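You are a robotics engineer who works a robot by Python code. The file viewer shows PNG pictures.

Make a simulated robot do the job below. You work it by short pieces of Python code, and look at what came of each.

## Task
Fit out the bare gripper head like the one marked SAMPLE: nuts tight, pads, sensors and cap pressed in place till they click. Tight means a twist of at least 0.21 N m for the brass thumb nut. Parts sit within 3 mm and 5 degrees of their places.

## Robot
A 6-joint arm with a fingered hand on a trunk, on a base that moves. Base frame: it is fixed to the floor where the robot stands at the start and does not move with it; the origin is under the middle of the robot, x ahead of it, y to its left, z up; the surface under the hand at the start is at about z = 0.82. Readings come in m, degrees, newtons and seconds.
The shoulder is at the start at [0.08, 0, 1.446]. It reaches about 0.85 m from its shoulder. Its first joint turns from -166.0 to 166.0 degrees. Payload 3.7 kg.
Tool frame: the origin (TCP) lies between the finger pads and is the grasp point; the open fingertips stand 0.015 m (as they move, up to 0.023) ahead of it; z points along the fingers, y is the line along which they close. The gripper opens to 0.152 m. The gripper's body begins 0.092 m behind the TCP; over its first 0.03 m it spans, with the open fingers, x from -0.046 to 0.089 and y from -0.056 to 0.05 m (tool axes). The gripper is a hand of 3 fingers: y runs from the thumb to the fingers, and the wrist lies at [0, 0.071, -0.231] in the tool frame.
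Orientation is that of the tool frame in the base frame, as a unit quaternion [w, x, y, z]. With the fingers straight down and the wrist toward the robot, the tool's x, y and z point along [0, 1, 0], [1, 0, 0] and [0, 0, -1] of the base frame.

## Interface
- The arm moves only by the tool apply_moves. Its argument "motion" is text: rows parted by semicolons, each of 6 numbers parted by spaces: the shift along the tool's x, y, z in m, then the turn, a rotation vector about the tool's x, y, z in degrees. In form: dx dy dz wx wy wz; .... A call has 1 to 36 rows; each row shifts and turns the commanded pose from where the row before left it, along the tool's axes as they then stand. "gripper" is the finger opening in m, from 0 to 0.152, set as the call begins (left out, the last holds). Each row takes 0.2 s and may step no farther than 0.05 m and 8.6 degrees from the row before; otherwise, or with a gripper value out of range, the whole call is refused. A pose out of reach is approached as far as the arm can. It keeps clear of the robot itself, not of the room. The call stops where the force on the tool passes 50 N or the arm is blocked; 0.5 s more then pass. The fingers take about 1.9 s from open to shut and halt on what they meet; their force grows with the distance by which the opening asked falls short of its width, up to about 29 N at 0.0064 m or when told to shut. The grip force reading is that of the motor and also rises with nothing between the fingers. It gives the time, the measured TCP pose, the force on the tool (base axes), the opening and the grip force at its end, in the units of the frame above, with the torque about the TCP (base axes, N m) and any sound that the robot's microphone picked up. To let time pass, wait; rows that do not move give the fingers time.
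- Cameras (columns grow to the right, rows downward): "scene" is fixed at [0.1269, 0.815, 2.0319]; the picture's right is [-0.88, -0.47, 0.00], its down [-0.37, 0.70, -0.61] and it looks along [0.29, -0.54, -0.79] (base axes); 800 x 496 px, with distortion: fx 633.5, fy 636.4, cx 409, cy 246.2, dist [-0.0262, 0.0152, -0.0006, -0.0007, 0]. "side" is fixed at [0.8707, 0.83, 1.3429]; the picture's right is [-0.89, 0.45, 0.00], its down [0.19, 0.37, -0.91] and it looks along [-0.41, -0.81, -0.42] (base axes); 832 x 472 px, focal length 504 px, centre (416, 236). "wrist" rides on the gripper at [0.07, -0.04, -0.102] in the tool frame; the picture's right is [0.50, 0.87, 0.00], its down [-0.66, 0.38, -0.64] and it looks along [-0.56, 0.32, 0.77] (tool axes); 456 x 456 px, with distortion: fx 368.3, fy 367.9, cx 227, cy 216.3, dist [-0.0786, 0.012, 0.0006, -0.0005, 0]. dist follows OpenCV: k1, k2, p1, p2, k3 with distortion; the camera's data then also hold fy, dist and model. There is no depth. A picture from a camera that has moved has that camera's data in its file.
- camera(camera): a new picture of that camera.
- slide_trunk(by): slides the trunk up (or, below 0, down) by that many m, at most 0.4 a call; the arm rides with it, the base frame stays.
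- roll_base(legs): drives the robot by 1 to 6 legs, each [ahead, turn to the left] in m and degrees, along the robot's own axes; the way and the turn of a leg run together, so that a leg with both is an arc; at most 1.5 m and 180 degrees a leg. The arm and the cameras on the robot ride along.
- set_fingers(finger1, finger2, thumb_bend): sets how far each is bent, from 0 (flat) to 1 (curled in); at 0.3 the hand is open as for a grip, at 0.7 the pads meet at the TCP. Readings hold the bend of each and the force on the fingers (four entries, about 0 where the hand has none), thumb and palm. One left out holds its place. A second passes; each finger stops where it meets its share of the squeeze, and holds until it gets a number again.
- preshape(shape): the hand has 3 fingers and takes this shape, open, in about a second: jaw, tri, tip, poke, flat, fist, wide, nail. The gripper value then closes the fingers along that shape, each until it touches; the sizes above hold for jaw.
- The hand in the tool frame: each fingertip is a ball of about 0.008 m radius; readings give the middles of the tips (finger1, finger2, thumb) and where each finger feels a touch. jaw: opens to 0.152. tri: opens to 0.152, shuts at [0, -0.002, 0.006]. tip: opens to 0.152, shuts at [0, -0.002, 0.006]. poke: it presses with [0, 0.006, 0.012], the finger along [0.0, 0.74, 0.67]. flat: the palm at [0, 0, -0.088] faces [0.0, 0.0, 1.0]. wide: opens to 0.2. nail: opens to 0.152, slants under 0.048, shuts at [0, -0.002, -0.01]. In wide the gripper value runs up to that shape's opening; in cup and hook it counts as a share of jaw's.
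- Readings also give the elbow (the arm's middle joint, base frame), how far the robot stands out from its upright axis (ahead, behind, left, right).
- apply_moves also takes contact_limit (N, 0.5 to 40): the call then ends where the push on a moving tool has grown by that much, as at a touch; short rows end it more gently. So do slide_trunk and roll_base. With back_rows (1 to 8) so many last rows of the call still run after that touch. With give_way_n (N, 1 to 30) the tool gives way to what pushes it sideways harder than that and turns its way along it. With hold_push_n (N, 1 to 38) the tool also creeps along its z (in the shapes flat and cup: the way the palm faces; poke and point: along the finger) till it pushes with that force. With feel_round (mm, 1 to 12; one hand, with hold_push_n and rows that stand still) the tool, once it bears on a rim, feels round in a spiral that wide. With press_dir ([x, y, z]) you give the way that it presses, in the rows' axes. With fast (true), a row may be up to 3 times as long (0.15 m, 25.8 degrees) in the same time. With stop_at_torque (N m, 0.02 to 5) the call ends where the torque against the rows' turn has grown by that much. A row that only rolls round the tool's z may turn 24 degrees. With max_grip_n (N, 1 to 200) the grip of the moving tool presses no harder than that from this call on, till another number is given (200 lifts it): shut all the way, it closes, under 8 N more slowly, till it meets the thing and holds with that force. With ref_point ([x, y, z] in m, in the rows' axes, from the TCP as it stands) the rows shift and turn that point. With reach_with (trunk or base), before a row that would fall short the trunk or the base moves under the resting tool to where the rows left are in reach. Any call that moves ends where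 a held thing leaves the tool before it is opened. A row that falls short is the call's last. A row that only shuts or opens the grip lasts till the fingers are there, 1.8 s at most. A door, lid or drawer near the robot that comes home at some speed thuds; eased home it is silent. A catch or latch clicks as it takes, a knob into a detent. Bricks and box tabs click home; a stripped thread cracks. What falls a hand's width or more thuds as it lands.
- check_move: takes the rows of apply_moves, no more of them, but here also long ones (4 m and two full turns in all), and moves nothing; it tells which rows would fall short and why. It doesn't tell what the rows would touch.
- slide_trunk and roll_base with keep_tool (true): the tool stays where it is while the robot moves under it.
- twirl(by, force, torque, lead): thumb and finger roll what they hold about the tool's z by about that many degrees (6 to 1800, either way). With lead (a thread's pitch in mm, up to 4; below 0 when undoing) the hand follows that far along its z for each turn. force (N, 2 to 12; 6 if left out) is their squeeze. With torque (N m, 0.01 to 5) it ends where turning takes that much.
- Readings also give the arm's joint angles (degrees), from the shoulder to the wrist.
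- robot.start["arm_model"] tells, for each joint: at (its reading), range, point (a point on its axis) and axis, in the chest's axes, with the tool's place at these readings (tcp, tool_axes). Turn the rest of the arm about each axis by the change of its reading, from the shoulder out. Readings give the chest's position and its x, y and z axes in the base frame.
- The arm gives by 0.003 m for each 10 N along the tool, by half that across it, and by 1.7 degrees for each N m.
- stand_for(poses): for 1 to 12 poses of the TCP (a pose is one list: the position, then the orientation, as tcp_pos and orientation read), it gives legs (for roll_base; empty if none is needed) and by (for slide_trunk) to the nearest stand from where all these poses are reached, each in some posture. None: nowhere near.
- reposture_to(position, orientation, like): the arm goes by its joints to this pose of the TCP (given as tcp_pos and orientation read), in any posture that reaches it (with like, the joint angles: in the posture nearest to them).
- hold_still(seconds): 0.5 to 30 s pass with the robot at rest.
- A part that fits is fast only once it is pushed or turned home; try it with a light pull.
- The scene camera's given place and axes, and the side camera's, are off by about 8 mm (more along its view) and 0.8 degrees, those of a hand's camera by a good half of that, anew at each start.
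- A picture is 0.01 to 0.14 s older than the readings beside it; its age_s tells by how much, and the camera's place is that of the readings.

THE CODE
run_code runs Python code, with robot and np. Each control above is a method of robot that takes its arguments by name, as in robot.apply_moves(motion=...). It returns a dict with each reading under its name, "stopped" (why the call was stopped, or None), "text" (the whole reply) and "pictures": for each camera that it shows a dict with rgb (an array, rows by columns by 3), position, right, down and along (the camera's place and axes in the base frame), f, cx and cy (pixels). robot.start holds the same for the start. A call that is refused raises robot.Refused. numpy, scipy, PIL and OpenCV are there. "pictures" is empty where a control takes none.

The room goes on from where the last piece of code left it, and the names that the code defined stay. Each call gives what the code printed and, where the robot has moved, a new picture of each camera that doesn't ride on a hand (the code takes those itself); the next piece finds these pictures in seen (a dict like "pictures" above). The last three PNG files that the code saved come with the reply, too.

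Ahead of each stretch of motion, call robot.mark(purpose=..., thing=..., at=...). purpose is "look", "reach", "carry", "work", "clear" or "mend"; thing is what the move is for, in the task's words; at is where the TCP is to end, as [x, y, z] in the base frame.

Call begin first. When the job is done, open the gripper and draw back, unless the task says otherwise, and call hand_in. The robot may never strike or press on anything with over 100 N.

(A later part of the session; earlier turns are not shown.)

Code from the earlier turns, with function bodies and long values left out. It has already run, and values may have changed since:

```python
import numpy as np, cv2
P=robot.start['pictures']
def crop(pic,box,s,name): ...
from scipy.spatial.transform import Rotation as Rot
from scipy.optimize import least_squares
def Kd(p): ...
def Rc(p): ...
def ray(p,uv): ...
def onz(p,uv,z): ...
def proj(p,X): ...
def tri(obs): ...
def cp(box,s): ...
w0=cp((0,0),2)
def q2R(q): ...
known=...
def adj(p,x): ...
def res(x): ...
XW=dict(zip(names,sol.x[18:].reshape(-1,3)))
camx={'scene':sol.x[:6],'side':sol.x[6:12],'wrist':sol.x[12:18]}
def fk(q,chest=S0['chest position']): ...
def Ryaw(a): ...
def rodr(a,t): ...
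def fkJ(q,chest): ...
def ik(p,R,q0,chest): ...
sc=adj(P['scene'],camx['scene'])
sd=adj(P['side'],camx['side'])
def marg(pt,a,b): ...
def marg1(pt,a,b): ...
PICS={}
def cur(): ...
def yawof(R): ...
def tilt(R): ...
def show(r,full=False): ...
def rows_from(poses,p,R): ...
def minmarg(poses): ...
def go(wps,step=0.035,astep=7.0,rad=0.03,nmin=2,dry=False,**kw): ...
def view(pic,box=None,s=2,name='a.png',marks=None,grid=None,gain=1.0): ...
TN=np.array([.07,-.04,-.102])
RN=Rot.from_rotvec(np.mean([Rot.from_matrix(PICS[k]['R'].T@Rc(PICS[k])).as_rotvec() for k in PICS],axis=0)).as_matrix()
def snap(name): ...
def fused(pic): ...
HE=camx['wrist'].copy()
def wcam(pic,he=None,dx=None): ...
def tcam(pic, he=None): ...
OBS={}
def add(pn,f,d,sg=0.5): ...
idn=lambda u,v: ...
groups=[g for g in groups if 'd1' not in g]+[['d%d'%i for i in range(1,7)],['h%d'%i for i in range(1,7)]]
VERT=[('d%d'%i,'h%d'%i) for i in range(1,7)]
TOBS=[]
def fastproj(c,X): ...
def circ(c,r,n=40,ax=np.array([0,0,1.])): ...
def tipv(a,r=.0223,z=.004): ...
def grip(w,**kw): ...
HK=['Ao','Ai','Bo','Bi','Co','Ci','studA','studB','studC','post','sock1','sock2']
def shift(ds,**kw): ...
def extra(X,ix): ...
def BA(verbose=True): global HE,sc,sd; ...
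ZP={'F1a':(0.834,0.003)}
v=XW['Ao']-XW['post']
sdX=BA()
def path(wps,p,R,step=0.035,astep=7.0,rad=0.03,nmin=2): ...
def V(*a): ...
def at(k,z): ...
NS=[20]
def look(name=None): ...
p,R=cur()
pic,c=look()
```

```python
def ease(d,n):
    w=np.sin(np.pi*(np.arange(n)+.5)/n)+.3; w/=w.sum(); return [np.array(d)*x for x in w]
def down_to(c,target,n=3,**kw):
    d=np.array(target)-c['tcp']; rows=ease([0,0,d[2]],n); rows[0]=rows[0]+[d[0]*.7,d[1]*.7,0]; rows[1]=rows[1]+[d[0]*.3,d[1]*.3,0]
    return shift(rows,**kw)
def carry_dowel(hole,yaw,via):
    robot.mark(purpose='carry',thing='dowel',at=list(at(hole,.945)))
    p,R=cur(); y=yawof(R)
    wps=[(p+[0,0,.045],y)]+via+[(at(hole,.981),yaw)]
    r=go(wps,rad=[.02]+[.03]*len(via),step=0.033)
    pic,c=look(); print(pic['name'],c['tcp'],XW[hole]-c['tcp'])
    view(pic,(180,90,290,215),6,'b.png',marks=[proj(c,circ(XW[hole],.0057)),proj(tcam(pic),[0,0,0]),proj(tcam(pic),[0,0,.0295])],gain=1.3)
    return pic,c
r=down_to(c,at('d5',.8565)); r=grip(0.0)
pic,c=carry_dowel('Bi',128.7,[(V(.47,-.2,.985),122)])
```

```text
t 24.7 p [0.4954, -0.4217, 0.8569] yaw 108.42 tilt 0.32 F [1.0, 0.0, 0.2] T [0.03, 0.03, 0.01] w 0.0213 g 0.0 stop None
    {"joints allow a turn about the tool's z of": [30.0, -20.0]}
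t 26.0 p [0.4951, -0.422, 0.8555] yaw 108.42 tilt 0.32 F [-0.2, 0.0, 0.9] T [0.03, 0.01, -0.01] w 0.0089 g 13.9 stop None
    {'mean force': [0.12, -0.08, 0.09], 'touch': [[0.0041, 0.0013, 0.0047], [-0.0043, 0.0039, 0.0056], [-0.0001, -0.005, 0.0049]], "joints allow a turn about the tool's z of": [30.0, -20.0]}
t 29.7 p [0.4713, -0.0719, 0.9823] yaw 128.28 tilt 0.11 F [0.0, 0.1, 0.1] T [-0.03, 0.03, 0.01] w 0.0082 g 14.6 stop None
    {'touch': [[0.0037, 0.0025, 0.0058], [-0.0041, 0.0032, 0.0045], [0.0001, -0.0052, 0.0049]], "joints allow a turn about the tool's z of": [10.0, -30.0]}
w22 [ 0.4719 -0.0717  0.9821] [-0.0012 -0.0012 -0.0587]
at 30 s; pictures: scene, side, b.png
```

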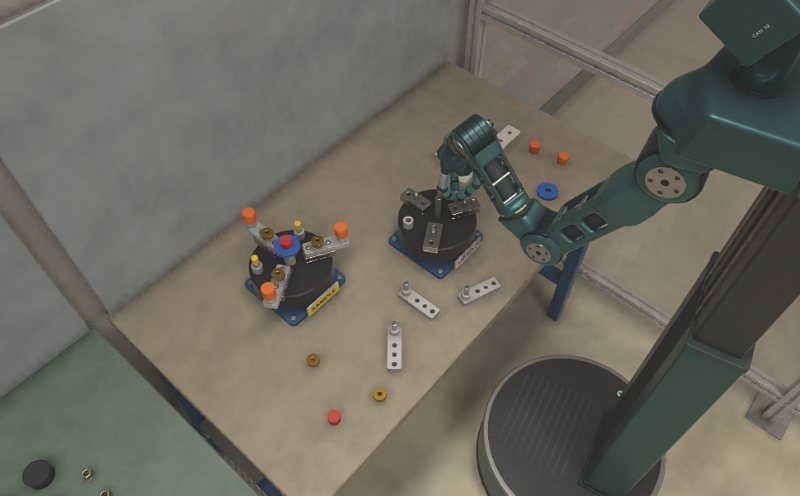

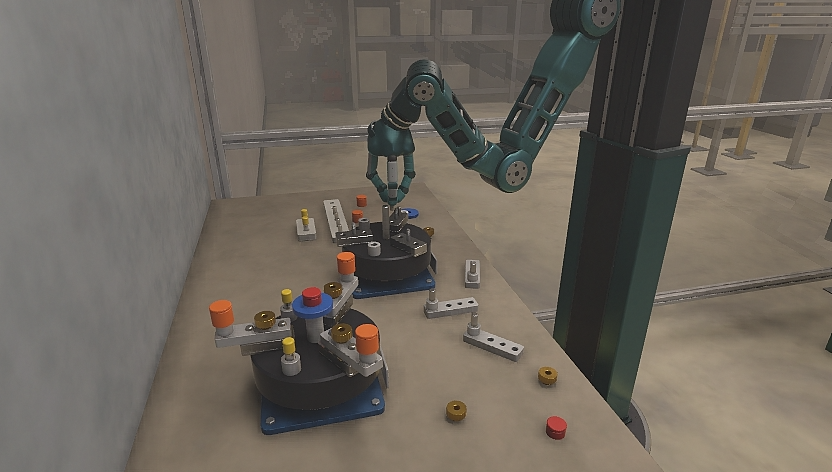

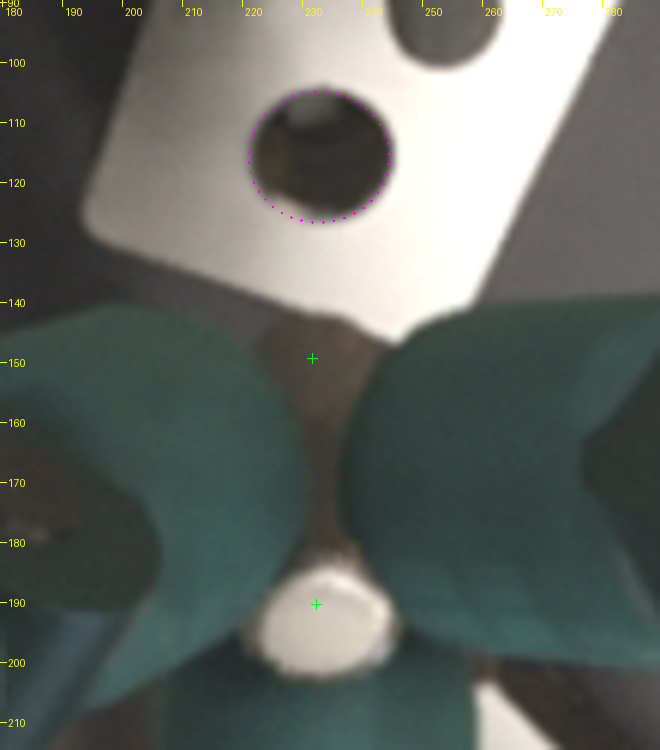

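```python
def insert_dowel(pic,c,hole_uv,bot_uv,hole,depth=.007,zb=.028):
    H=onz(c,hole_uv,XW[hole][2]); b=onz(tcam(pic),bot_uv,zb)
    T=H-c['R']@b; d=T-c['tcp']; print('offset',d,'bottom in tool',b)
    dz=d[2]+.005
    rows=ease([0,0,dz],4); rows[0]=rows[0]+[d[0]*.7,d[1]*.7,0]; rows[1]=rows[1]+[d[0]*.3,d[1]*.3,0]
    n=int(np.ceil((.005+depth)/.002)); rows+=[V(0,0,-(.005+depth)/n)]*n
    r=shift(rows,contact_limit=5); print(r['finger forces']); return r
r=insert_dowel(pic,c,(233.2,115.5),(232.9,151.5),'Bi')
pic,c=look(); print(c['tcp'])
view(pic,name='a.png',gain=1.3)
```

```text
offset [-0.0011 -0.0018 -0.0307] bottom in tool [0.0001 0.0005 0.028 ]
t 32.4 p [0.4705, -0.0726, 0.9449] yaw 128.28 tilt 0.23 F [1.4, -1.3, 1.2] T [-0.02, -0.02, -0.01] w 0.0083 g 14.2 stop None
    {'touch': [[0.0044, 0.002, 0.0044], [-0.0045, 0.0032, 0.0055], [-0.0001, -0.0052, 0.0054]], "joints allow a turn about the tool's z of": [30.0, -30.0]}
[12.8, 11.7, 0.0, 0.0, 13.5, 0.0]
[ 0.4706 -0.0728  0.9448]
at 32 s; pictures: scene, side, a.png
```

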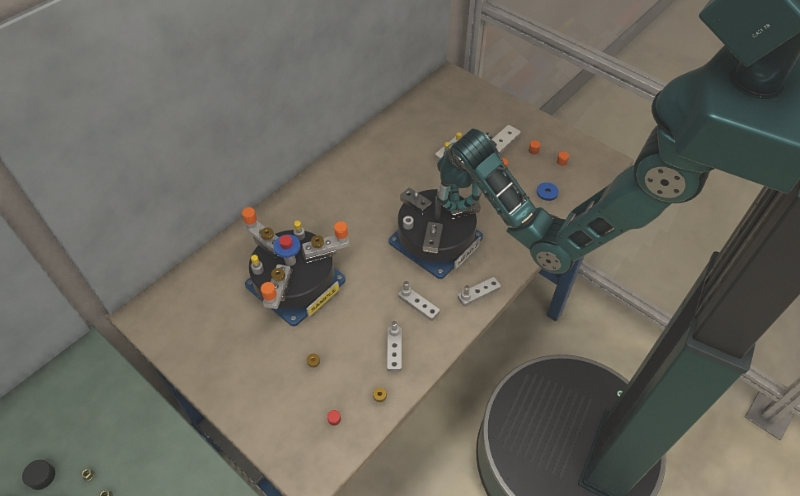

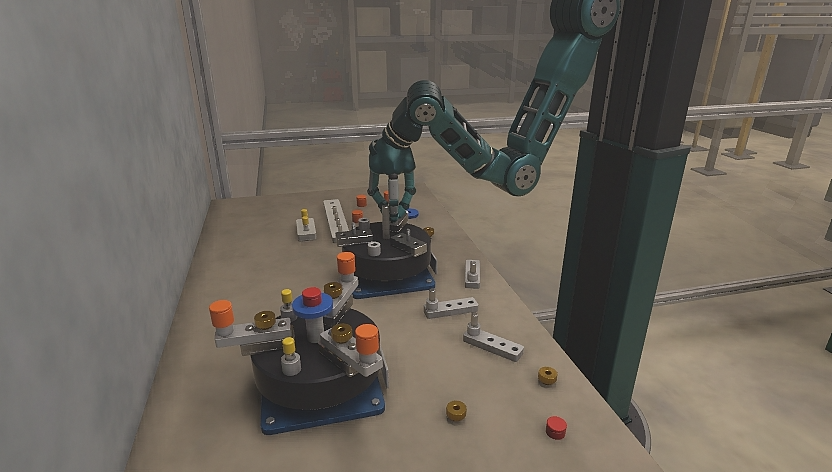

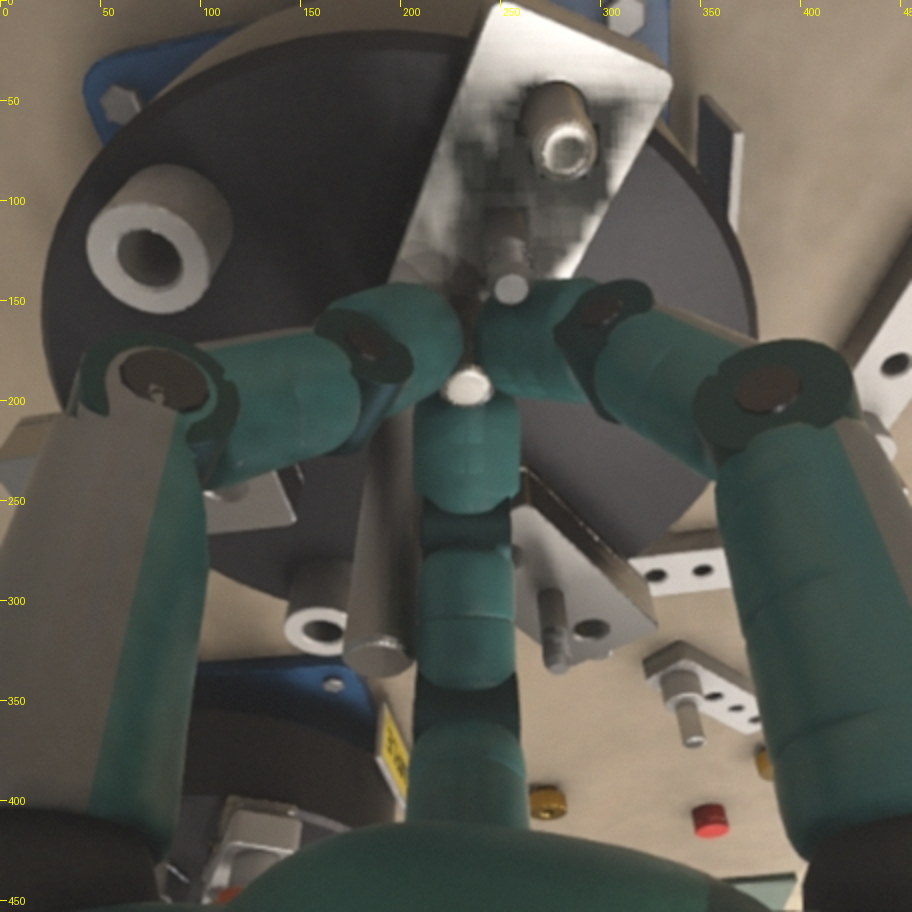

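```python
add(pic['name'],w0,{'post':(378,655),'studB':(511,289),'sock1':(149,257),'Co':(591,629),'sock2':(323,631),'studC':(559,666),'F2a':(657,575),'F2b':(703,570),'F1p':(693,742),'cap':(712,829),'F1a':(714,695),'F1b':(737,708),'H_b4':(119,107)},0.7)
add('w22',idn,{'Bi':(233.2,115.5)},0.3)
def release_dowel(hole,w=0.014):
    robot.mark(purpose='clear',thing='dowel',at=list(at(hole,.985)))
    r=grip(w); print(r['finger forces'])
    pic,c=look()
    view(pic,(180,120,290,230),6,'b.png',marks=[proj(c,circ(XW[hole]+[0,0,h],.004)) for h in (.0165,)]+[proj(c,circ(XW[hole],.0057))],gain=1.4)
    return pic,c
pic,c=release_dowel('Bi')
view(pic,(240,20,320,110),8,'a.png',marks=[proj(c,circ(XW['Bo']+[0,0,h],.004)) for h in (.0165,)]+[proj(c,circ(XW['Bo'],.0057))],gain=1.1)
```

```text
t 33.5 p [0.4704, -0.0724, 0.9447] yaw 128.28 tilt 0.23 F [0.1, 0.4, -0.3] T [0.02, 0.0, -0.01] w 0.0137 g 0.0 stop None
    {'mean force': [0.27, -0.22, 0.21], "joints allow a turn about the tool's z of": [30.0, -30.0]}
[0.2, 0.2, 0.0, 0.0, 0.2, 0.0]
at 33 s; pictures: scene, side, b.png, a.png
```

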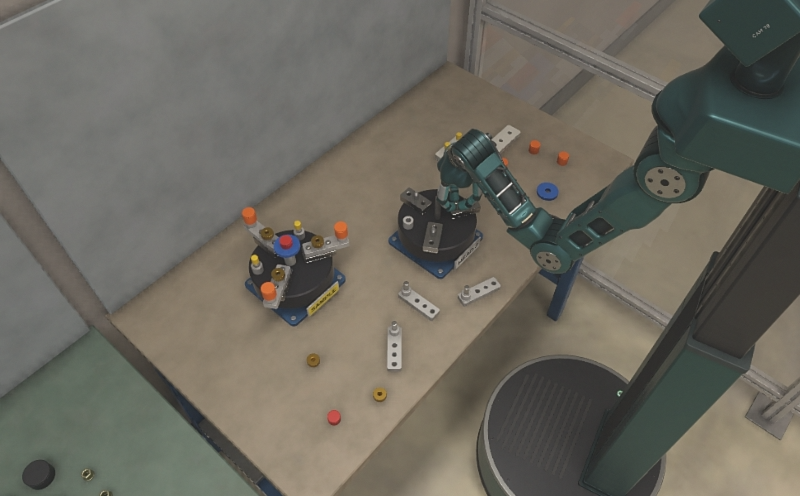

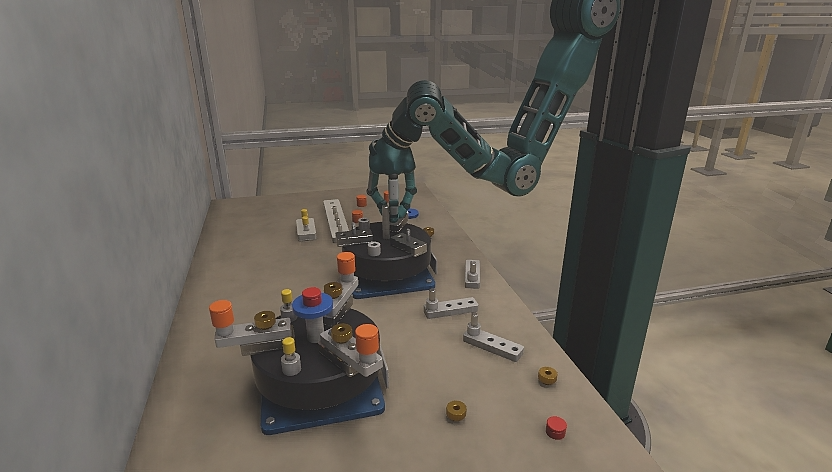

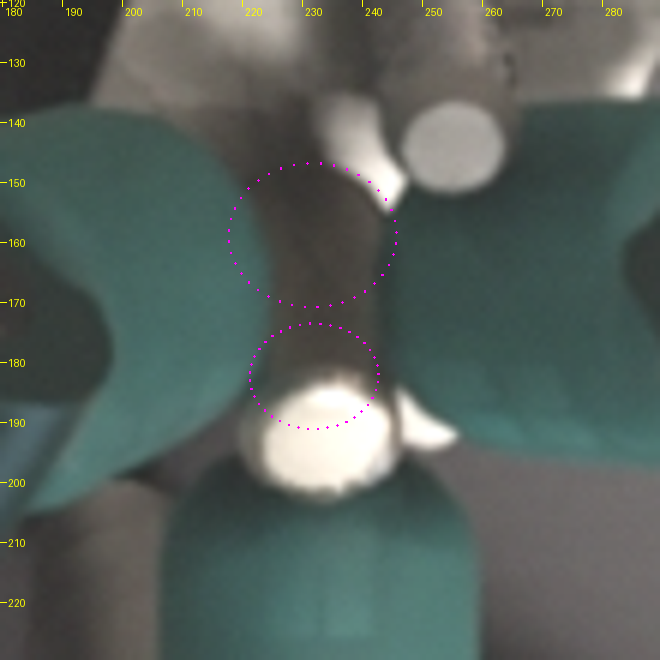

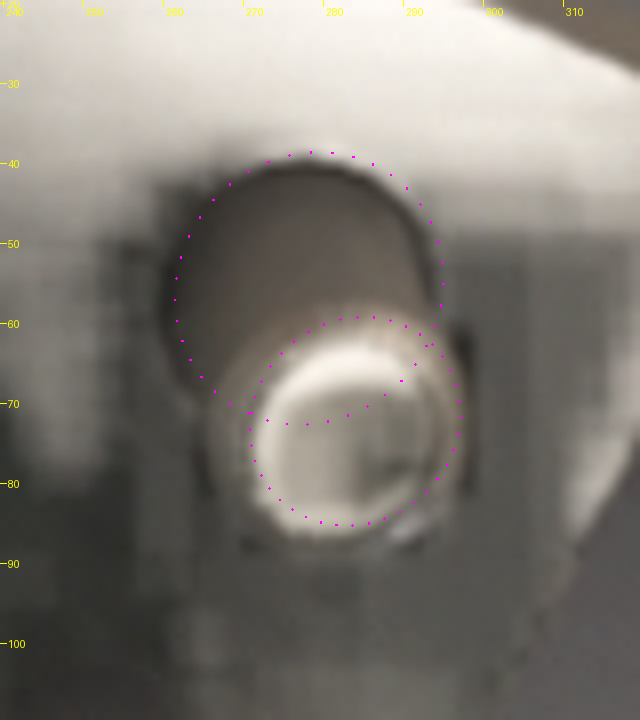

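```python
pic,c=release_dowel('Bi',0.018)
```

```text
t 34.2 p [0.4704, -0.0724, 0.9447] yaw 128.28 tilt 0.23 F [-0.3, -0.2, -0.1] T [0.01, 0.02, -0.01] w 0.0165 g 0.1 stop None
    {'mean force': [0.26, -0.18, -0.06], "joints allow a turn about the tool's z of": [30.0, -30.0]}
[0.0, 0.0, 0.0, 0.1, 0.1, 0.1]
at 34 s; pictures: scene, side, b.png
```

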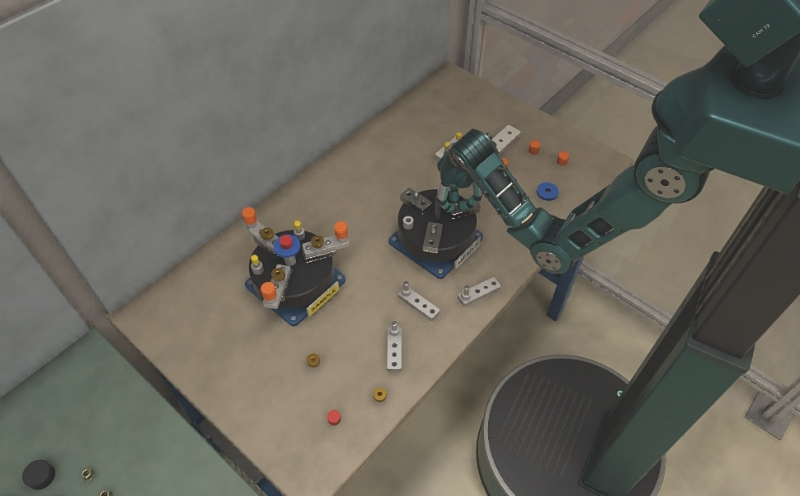

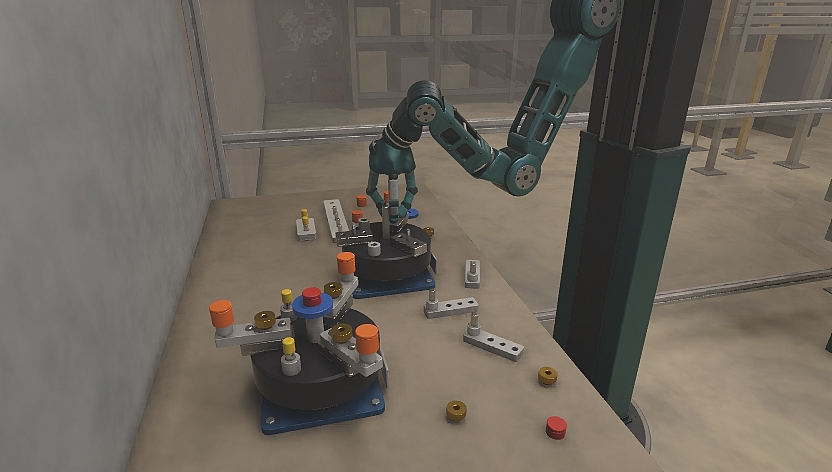

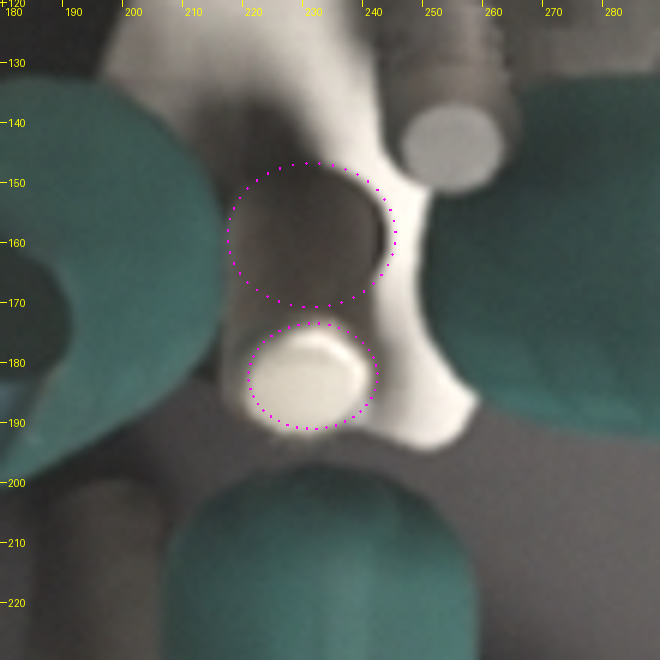

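```python
sdX=BA()
def fetch_dowel(k,yaw,via,up=.045):
    robot.mark(purpose='reach',thing='dowel',at=list(XW[k]))
    p,R=cur()
    r=go([(p+[0,0,up],yawof(R))]+via+[(at(k,.905),yaw),(at(k,.880),yaw)],rad=[.014]+[.04]*len(via)+[.02],step=.033)
    pic,c=look(); print(pic['name'],XW[k]-c['tcp'])
    view(pic,(190,100,280,200),4,'a.png',marks=[proj(c,circ(XW[k],.005))],gain=1.3)
    r=down_to(c,at(k,.8555)); r=grip(0.0)
    assert 0.004<r['width']<0.011 and r['finger_force']>5
fetch_dowel('d4',112,[(V(.49,-.2,.975),122)])
pic,c=carry_dowel('Ai',128.7,[(V(.535,-.17,.985),123)])
```

```text
cost 51.04666888830181 HE [-0.0023  0.005  -0.0038 -0.0042  0.0001 -0.0041] sd [0.0004 0.0005 0.0009 0.0018 0.0021 0.0023] cam in tool [ 0.0676 -0.0413 -0.1082]
  outlier w10 Bo [0.9396 0.912 ]
t 37.8 p [0.5056, -0.3812, 0.8792] yaw 112.37 tilt 0.23 F [0.5, -0.4, -0.5] T [0.01, 0.05, -0.05] w 0.0185 g 0.1 stop None
    {"joints allow a turn about the tool's z of": [50.0, -20.0]}
w26 [-0.0018  0.0003 -0.0237]
t 38.7 p [0.5025, -0.3822, 0.8564] yaw 112.37 tilt 0.16 F [-0.5, 0.6, -0.7] T [0.01, 0.01, 0.0] w 0.0185 g 0.1 stop None
    {"joints allow a turn about the tool's z of": [50.0, -20.0]}
t 39.8 p [0.5028, -0.3822, 0.8562] yaw 112.37 tilt 0.23 F [-0.7, 0.9, -0.1] T [0.01, -0.01, -0.02] w 0.0069 g 20.0 stop None
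    {'mean force': [-0.04, 0.15, 0.04], 'touch': [[0.0038, 0.0038, 0.0045], [-0.0042, 0.003, 0.0045], [-0.0003, -0.0042, 0.0055]], "joints allow a turn about the tool's z of": [50.0, -20.0]}
t 43.5 p [0.5462, -0.0494, 0.9817] yaw 128.79 tilt 0.41 F [0.1, 0.2, 1.1] T [0.02, -0.04, 0.03] w 0.007 g 19.5 stop None
    {'touch': [[0.004, 0.0025, 0.0046], [-0.0041, 0.0029, 0.0053], [-0.0004, -0.004, 0.005]], "joints allow a turn about the tool's z of": [30.0, -30.0]}
w27 [ 0.5459 -0.0486  0.9822] [-0.0028 -0.0012 -0.0588]
at 44 s; pictures: scene, side, a.png, b.png
```

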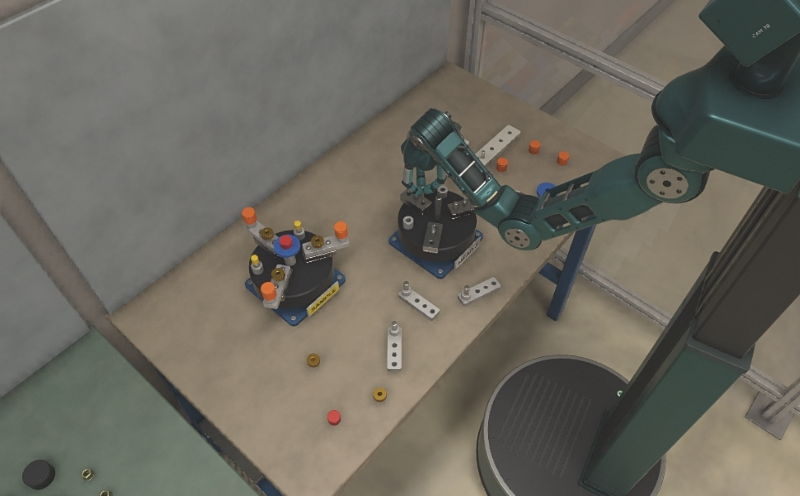

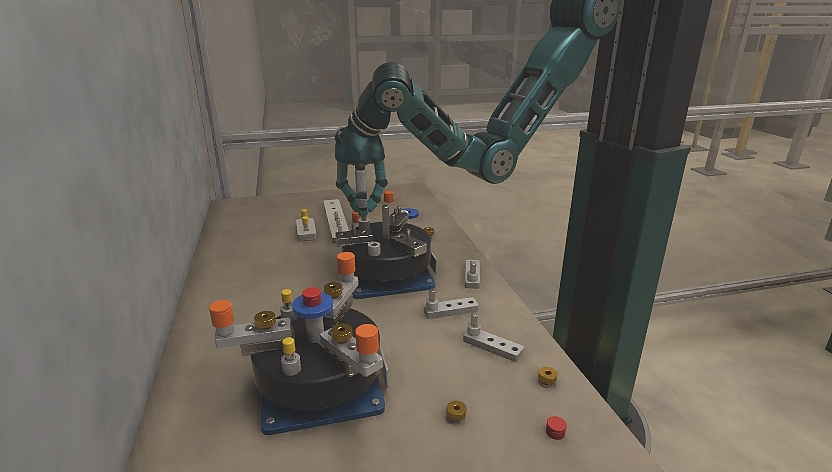

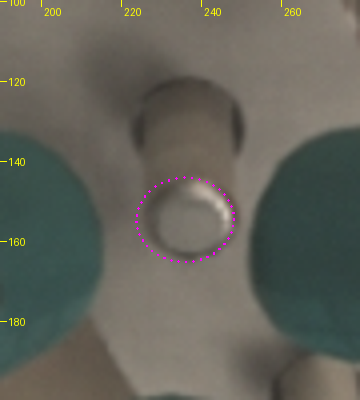

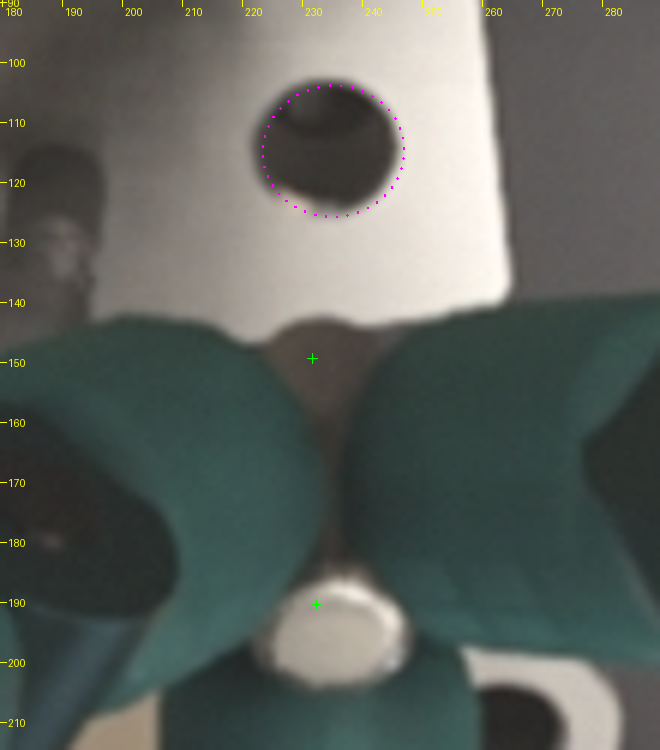

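```python
add(pic['name'],idn,{'Ai':(233.7,113.9)},0.3)
r=insert_dowel(pic,c,(233.7,113.9),(233.3,152.3),'Ai',zb=.0275)
if r['stopped'] is None and abs(r['ft_force'][2])<2.5:
    pic,c=release_dowel('Ai',0.018)
else:
    pic,c=look()
view(pic,name='a.png',gain=1.3)
```

```text
offset [-0.0017 -0.0026 -0.0313] bottom in tool [0.0001 0.0007 0.0275]
t 46.3 p [0.5441, -0.0529, 0.9436] yaw 128.79 tilt 0.41 F [1.2, 0.8, -0.1] T [-0.03, -0.03, -0.01] w 0.007 g 20.2 stop None
    {'touch': [[0.0035, 0.0035, 0.0057], [-0.0041, 0.0027, 0.0057], [0.0006, -0.0035, 0.0047]], "joints allow a turn about the tool's z of": [40.0, -30.0]}
[16.5, 17.8, 0.0, 0.0, 16.9, 0.0]
t 47.8 p [0.5441, -0.0531, 0.9435] yaw 128.79 tilt 0.41 F [-0.2, -0.1, -0.3] T [-0.01, -0.02, 0.02] w 0.0172 g 0.1 stop None
    {'mean force': [-0.05, 0.38, -0.22], "joints allow a turn about the tool's z of": [40.0, -30.0]}
[0.1, 0.1, 0.0, 0.0, 0.1, 0.1]
at 48 s; pictures: scene, side, b.png, a.png
```

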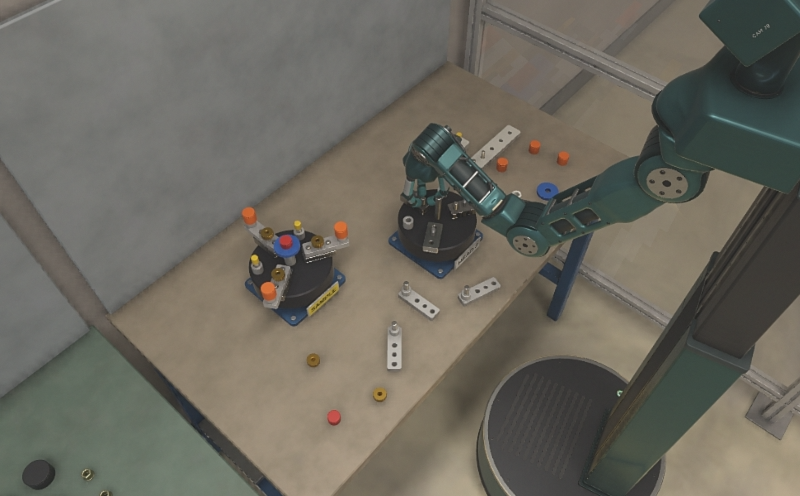

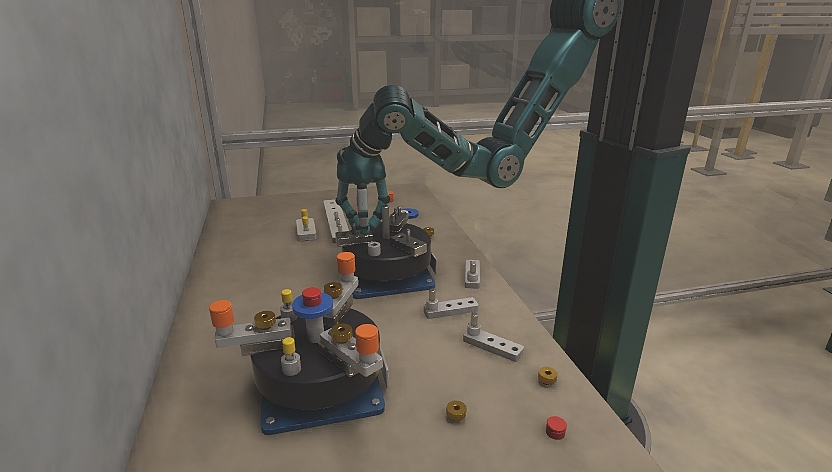

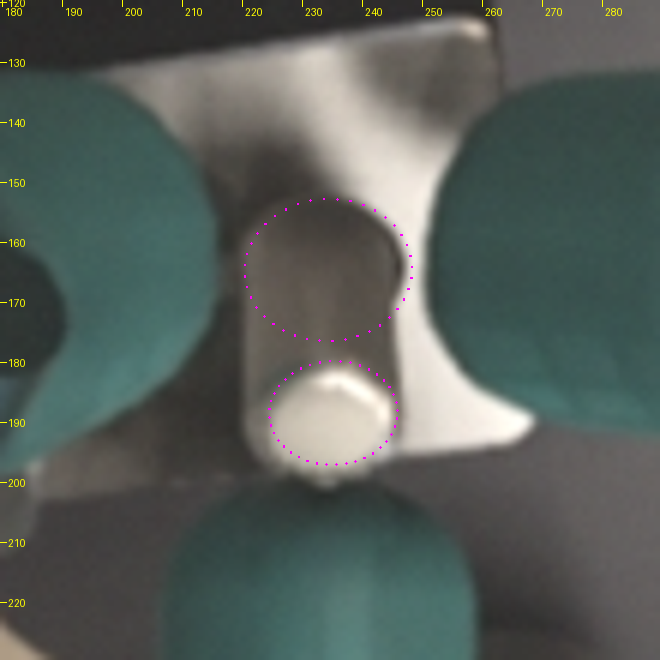

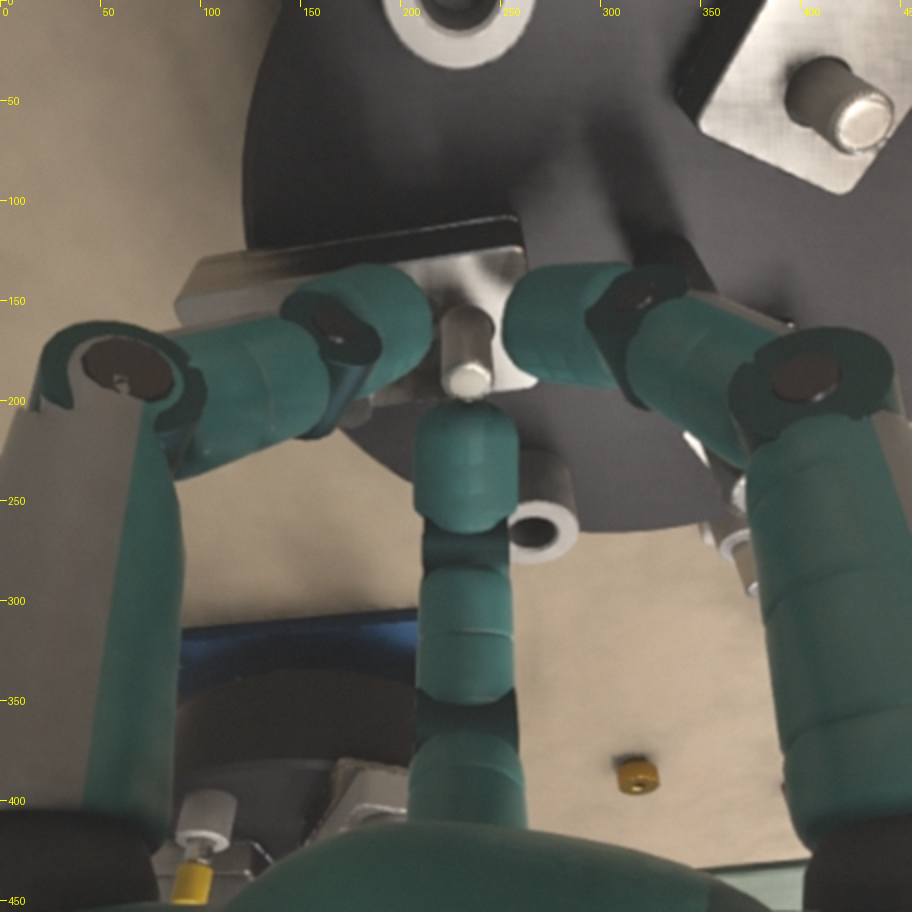

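```python
add(pic['name'],w0,{'sock2':(535,532),'nut1':(639,783),'Ai':(467,329)},0.7)
fetch_dowel('d3',115,[(V(.53,-.19,.975),122)])
pic,c=carry_dowel('Ao',157,[(V(.57,-.17,.985),141)])
```

```text
t 51.2 p [0.5095, -0.3374, 0.8796] yaw 114.82 tilt 0.47 F [0.5, 0.9, 0.0] T [0.01, -0.03, 0.0] w 0.0168 g 0.1 stop None
    {"joints allow a turn about the tool's z of": [70.0, -20.0]}
w29 [ 0.0023 -0.0019 -0.0237]
t 52.2 p [0.5127, -0.3402, 0.8564] yaw 114.82 tilt 0.62 F [0.3, 0.0, -0.3] T [-0.01, 0.02, -0.01] w 0.0168 g 0.1 stop None
    {"joints allow a turn about the tool's z of": [60.0, -20.0]}
t 53.4 p [0.5124, -0.3401, 0.856] yaw 114.82 tilt 0.62 F [0.2, -1.0, -0.2] T [-0.04, 0.01, -0.02] w 0.0049 g 19.7 stop None
    {'mean force': [-0.12, -0.32, 0.18], 'touch': [[0.0053, 0.0037, 0.0059], [-0.0037, 0.003, 0.0057], [-0.0004, -0.0033, 0.006]], "joints allow a turn about the tool's z of": [60.0, -20.0]}
t 56.8 p [0.5853, -0.0587, 0.9807] yaw 156.58 tilt 0.57 F [-0.3, -0.5, -0.5] T [0.02, 0.0, -0.01] w 0.0051 g 19.8 stop None
    {'touch': [[0.005, 0.0042, 0.0049], [-0.004, 0.0037, 0.0057], [-0.0002, -0.003, 0.0058]], "joints allow a turn about the tool's z of": [70.0, 0.0]}
w30 [ 0.5857 -0.0585  0.9812] [ 0.0003 -0.0006 -0.0578]
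at 57 s; pictures: scene, side, a.png, b.png
```

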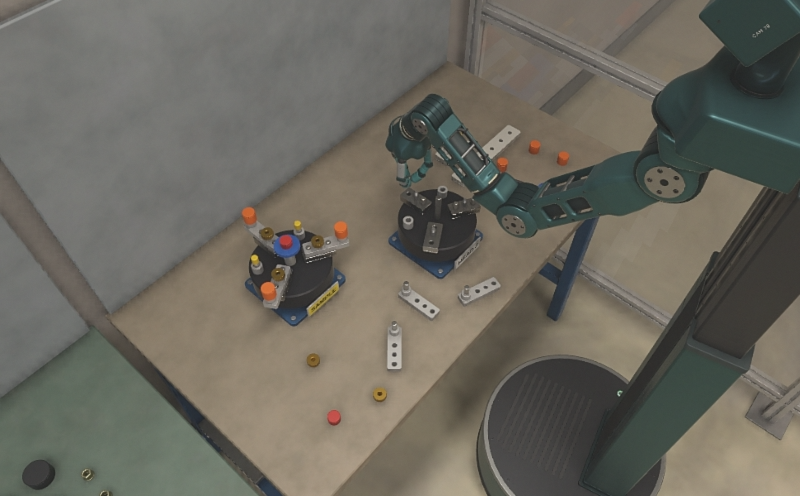

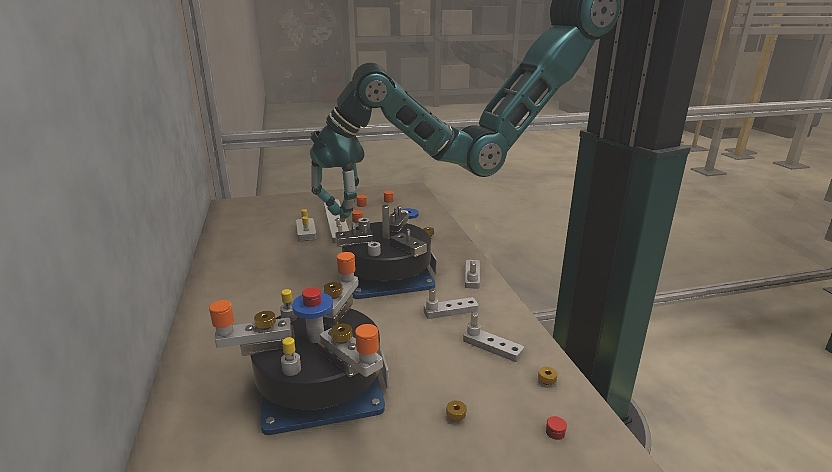

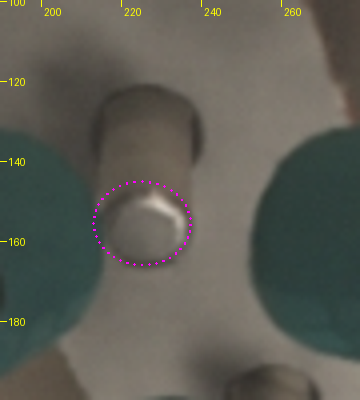

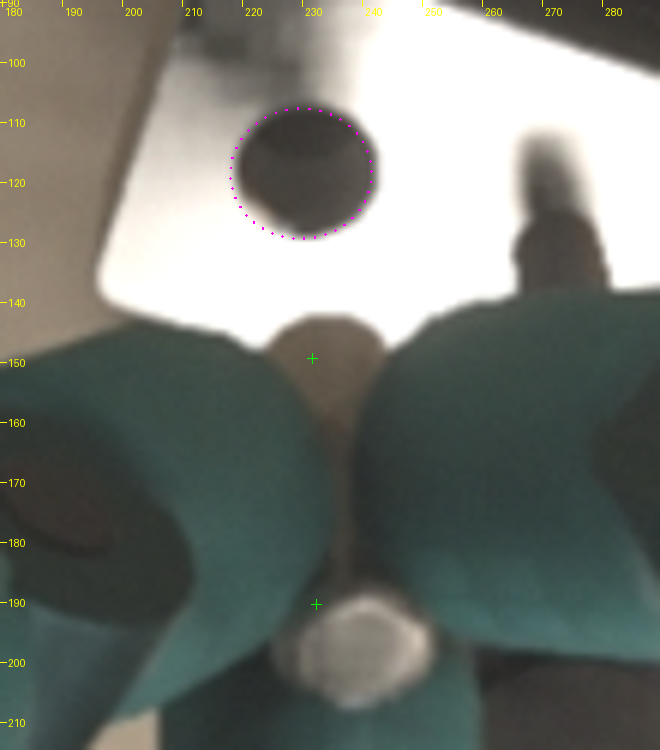

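```python
def relmove(c,Tp,TR,n=4,extra_rows=(),lead=True,**kw):
    # move from fused pose c to (Tp,TR); lateral part and turn come early
    p,R=c['tcp'],c['R']; d=Tp-p; w=Rot.from_matrix(TR@R.T).as_rotvec()
    sz=np.cumsum([x[0] for x in ease([1.,0,0],n)]); sl=np.minimum(1,np.arange(1,n+1)/max(1,n-1.6)) if lead else sz
    ps=[(p+V(d[0]*b,d[1]*b,d[2]*a),Rot.from_rotvec(w*b).as_matrix()@R) for a,b in zip(sz,sl)]
    q=Tp.copy()
    for e in extra_rows: q=q+e; ps.append((q.copy(),TR))
    return show(robot.apply_moves(motion=rows_from(ps,p,R),**kw))
def align(a,b):
    a=a/np.linalg.norm(a);b=b/np.linalg.norm(b);x=np.cross(a,b);s=np.linalg.norm(x)
    return Rot.from_rotvec(x/max(s,1e-12)*np.arctan2(s,a@b))
def insert_dowel2(pic,c,hole_uv,bot_uv,top_uv,hole,depth=.007,zt=-.002,gain=.7):
    tc=tcam(pic); H=onz(c,hole_uv,XW[hole][2]); b=onz(tc,bot_uv,zt+.030); t=onz(tc,top_uv,zt)
    w=align(c['R']@(b-t),V(0,0,-1)).as_rotvec(); print('top',t,'bot',b,'tilt',np.degrees(w))
    if np.degrees(np.linalg.norm(w))<1.5: w*=0
    TR=Rot.from_rotvec(w*gain).as_matrix()@c['R']; T=H-TR@b+[0,0,.005]; print('offset',T-c['tcp'])
    n=int(np.ceil((.005+depth)/.002))
    r=relmove(c,T,TR,4,[V(0,0,-(.005+depth)/n)]*n,contact_limit=5); print(r['finger forces']); return r
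add(pic['name'],idn,{'Ao':(230.4,118.0)},0.3)
r=insert_dowel2(pic,c,(230.4,118.0),(234.1,152),(238.7,197.3),'Ao',depth=.008)
if r['stopped'] is None and abs(r['ft_force'][2])<2.5:
    pic,c=release_dowel('Ao',0.02)
else:
    pic,c=look()
view(pic,name='a.png',gain=1.3)
```

```text
top [-0.0003  0.0028 -0.002 ] bot [0.0001 0.0011 0.028 ] tilt [2.0592 2.2228 0.    ]
offset [ 0.0021 -0.002  -0.0249]
t 59.8 p [0.5892, -0.0606, 0.9432] yaw 156.92 tilt 2.28 F [-1.9, 1.2, 1.3] T [0.06, 0.07, -0.03] w 0.0046 g 20.0 stop None
    {'touch': [[0.0049, 0.0045, 0.0056], [-0.0048, 0.0042, 0.0054], [-0.0005, -0.003, 0.0055]], "joints allow a turn about the tool's z of": [80.0, 0.0]}
[19.6, 20.3, 0.1, 0.0, 16.8, 0.0]
t 61.0 p [0.5893, -0.0607, 0.9431] yaw 156.92 tilt 2.23 F [-0.7, 0.4, 0.8] T [-0.01, 0.01, 0.03] w 0.0202 g 0.1 stop None
    {'mean force': [-0.38, 0.29, 0.05], "joints allow a turn about the tool's z of": [80.0, 0.0]}
[0.0, 0.0, 0.0, 0.1, 0.0, 0.0]
at 61 s; pictures: scene, side, b.png, a.png
```

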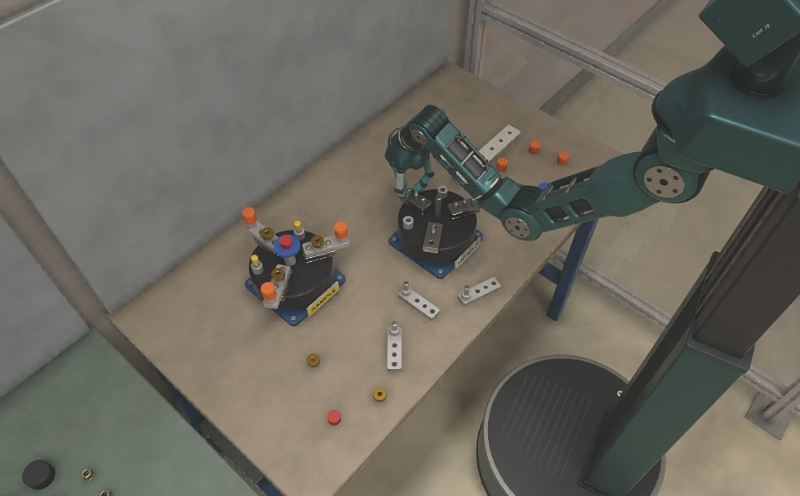

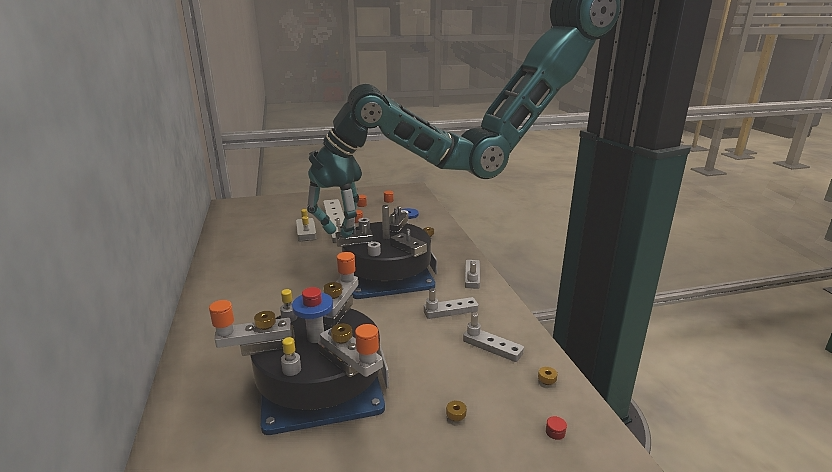

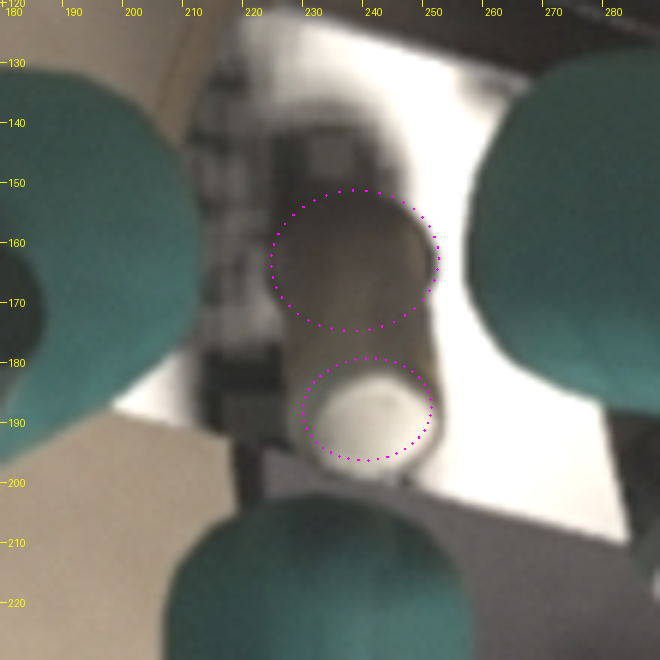

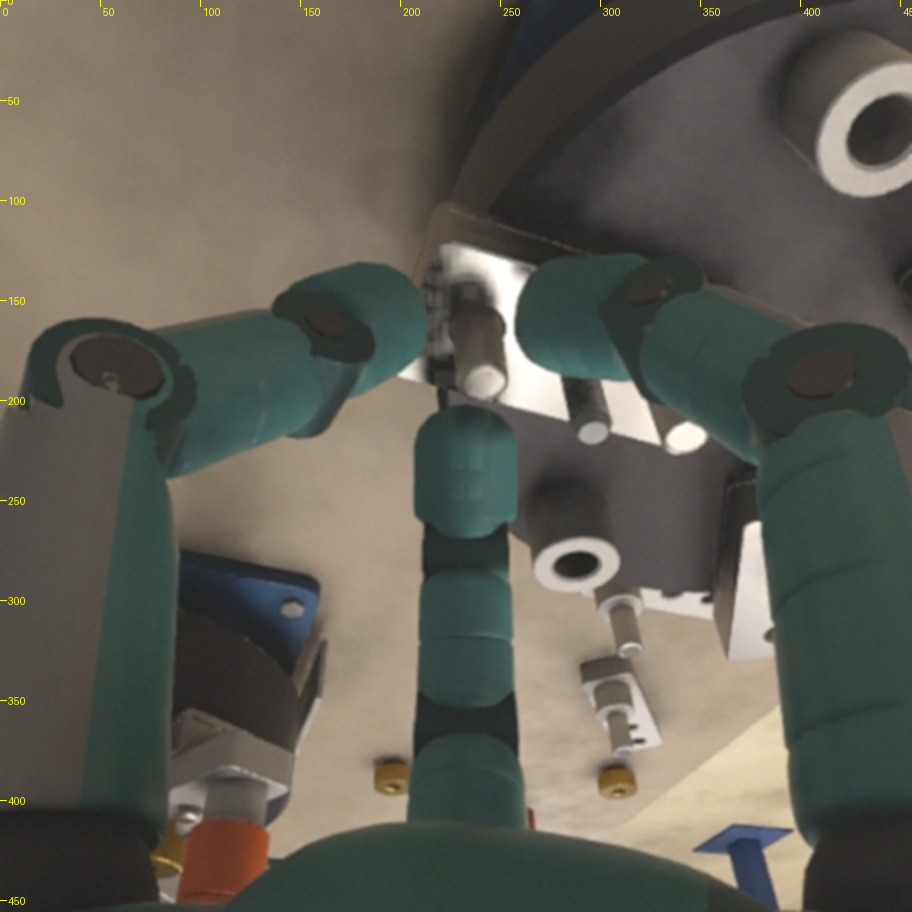

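```python
add(pic['name'],w0,{'sock2':(576,564),'studA':(594,433),'sock1':(891,130),'F2p':(631,649),'nut2':(618,791),'nut1':(393,785)},0.8)
r=show(robot.slide_trunk(by=0.055))
def fetch_dowel2(k,yaw,via):
    robot.mark(purpose='reach',thing='dowel',at=list(XW[k]))
    r=go(via+[(at(k,.905),yaw),(at(k,.880),yaw)],rad=[.04]*len(via)+[.02],step=.033,gripper=0.022)
    pic,c=look(); print(pic['name'],XW[k]-c['tcp'])
    view(pic,(190,100,280,200),4,'a.png',marks=[proj(c,circ(XW[k],.005))],gain=1.3)
    r=down_to(c,at(k,.8555)); r=grip(0.0,max_grip_n=15)
    assert 0.003<r['width']<0.012 and r['finger_force']>5
fetch_dowel2('d2',120,[(V(.555,-.19,.975),135)])
pic,c=carry_dowel('Ci',128.7,[(V(.45,-.16,1.0),124),(V(.44,-.03,.995),127)])
```

```text
t 62.2 p [0.5897, -0.0615, 0.9974] yaw 156.92 tilt 2.25 F [-0.4, 0.1, 0.4] T [-0.03, 0.01, -0.01] w 0.0196 g 0.1 stop None
t 65.3 p [0.5214, -0.3, 0.8798] yaw 120.13 tilt 0.36 F [-0.4, 0.7, 0.5] T [0.01, -0.01, 0.02] w 0.0215 g 0.1 stop None
    {"joints allow a turn about the tool's z of": [60.0, -20.0]}
w32 [-0.0006  0.0006 -0.0246]
t 66.3 p [0.5204, -0.2974, 0.8545] yaw 120.13 tilt 0.36 F [0.6, -0.2, 0.0] T [0.01, 0.05, 0.01] w 0.0215 g 0.1 stop None
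    {"joints allow a turn about the tool's z of": [50.0, -20.0]}
t 67.5 p [0.5203, -0.2986, 0.8556] yaw 120.13 tilt 0.36 F [0.7, 0.0, 0.3] T [-0.01, 0.03, 0.01] w 0.0073 g 15.1 stop None
    {'mean force': [0.22, 0.1, 0.23], 'touch': [[0.0044, 0.0027, 0.005], [-0.0052, 0.0018, 0.0052], [-0.002, -0.0056, 0.0056]], "joints allow a turn about the tool's z of": [50.0, -20.0]}
t 71.2 p [0.4866, 0.0017, 0.9802] yaw 128.43 tilt 0.26 F [0.4, 1.4, 0.0] T [0.01, 0.0, -0.01] w 0.0074 g 15.3 stop None
    {'touch': [[0.0028, 0.0017, 0.0051], [-0.006, 0.0019, 0.0056], [-0.0009, -0.0044, 0.0058]], "joints allow a turn about the tool's z of": [20.0, -40.0]}
w33 [0.4865 0.0026 0.9803] [ 0.0004 -0.0014 -0.0569]
at 71 s; pictures: scene, side, a.png, b.png
```

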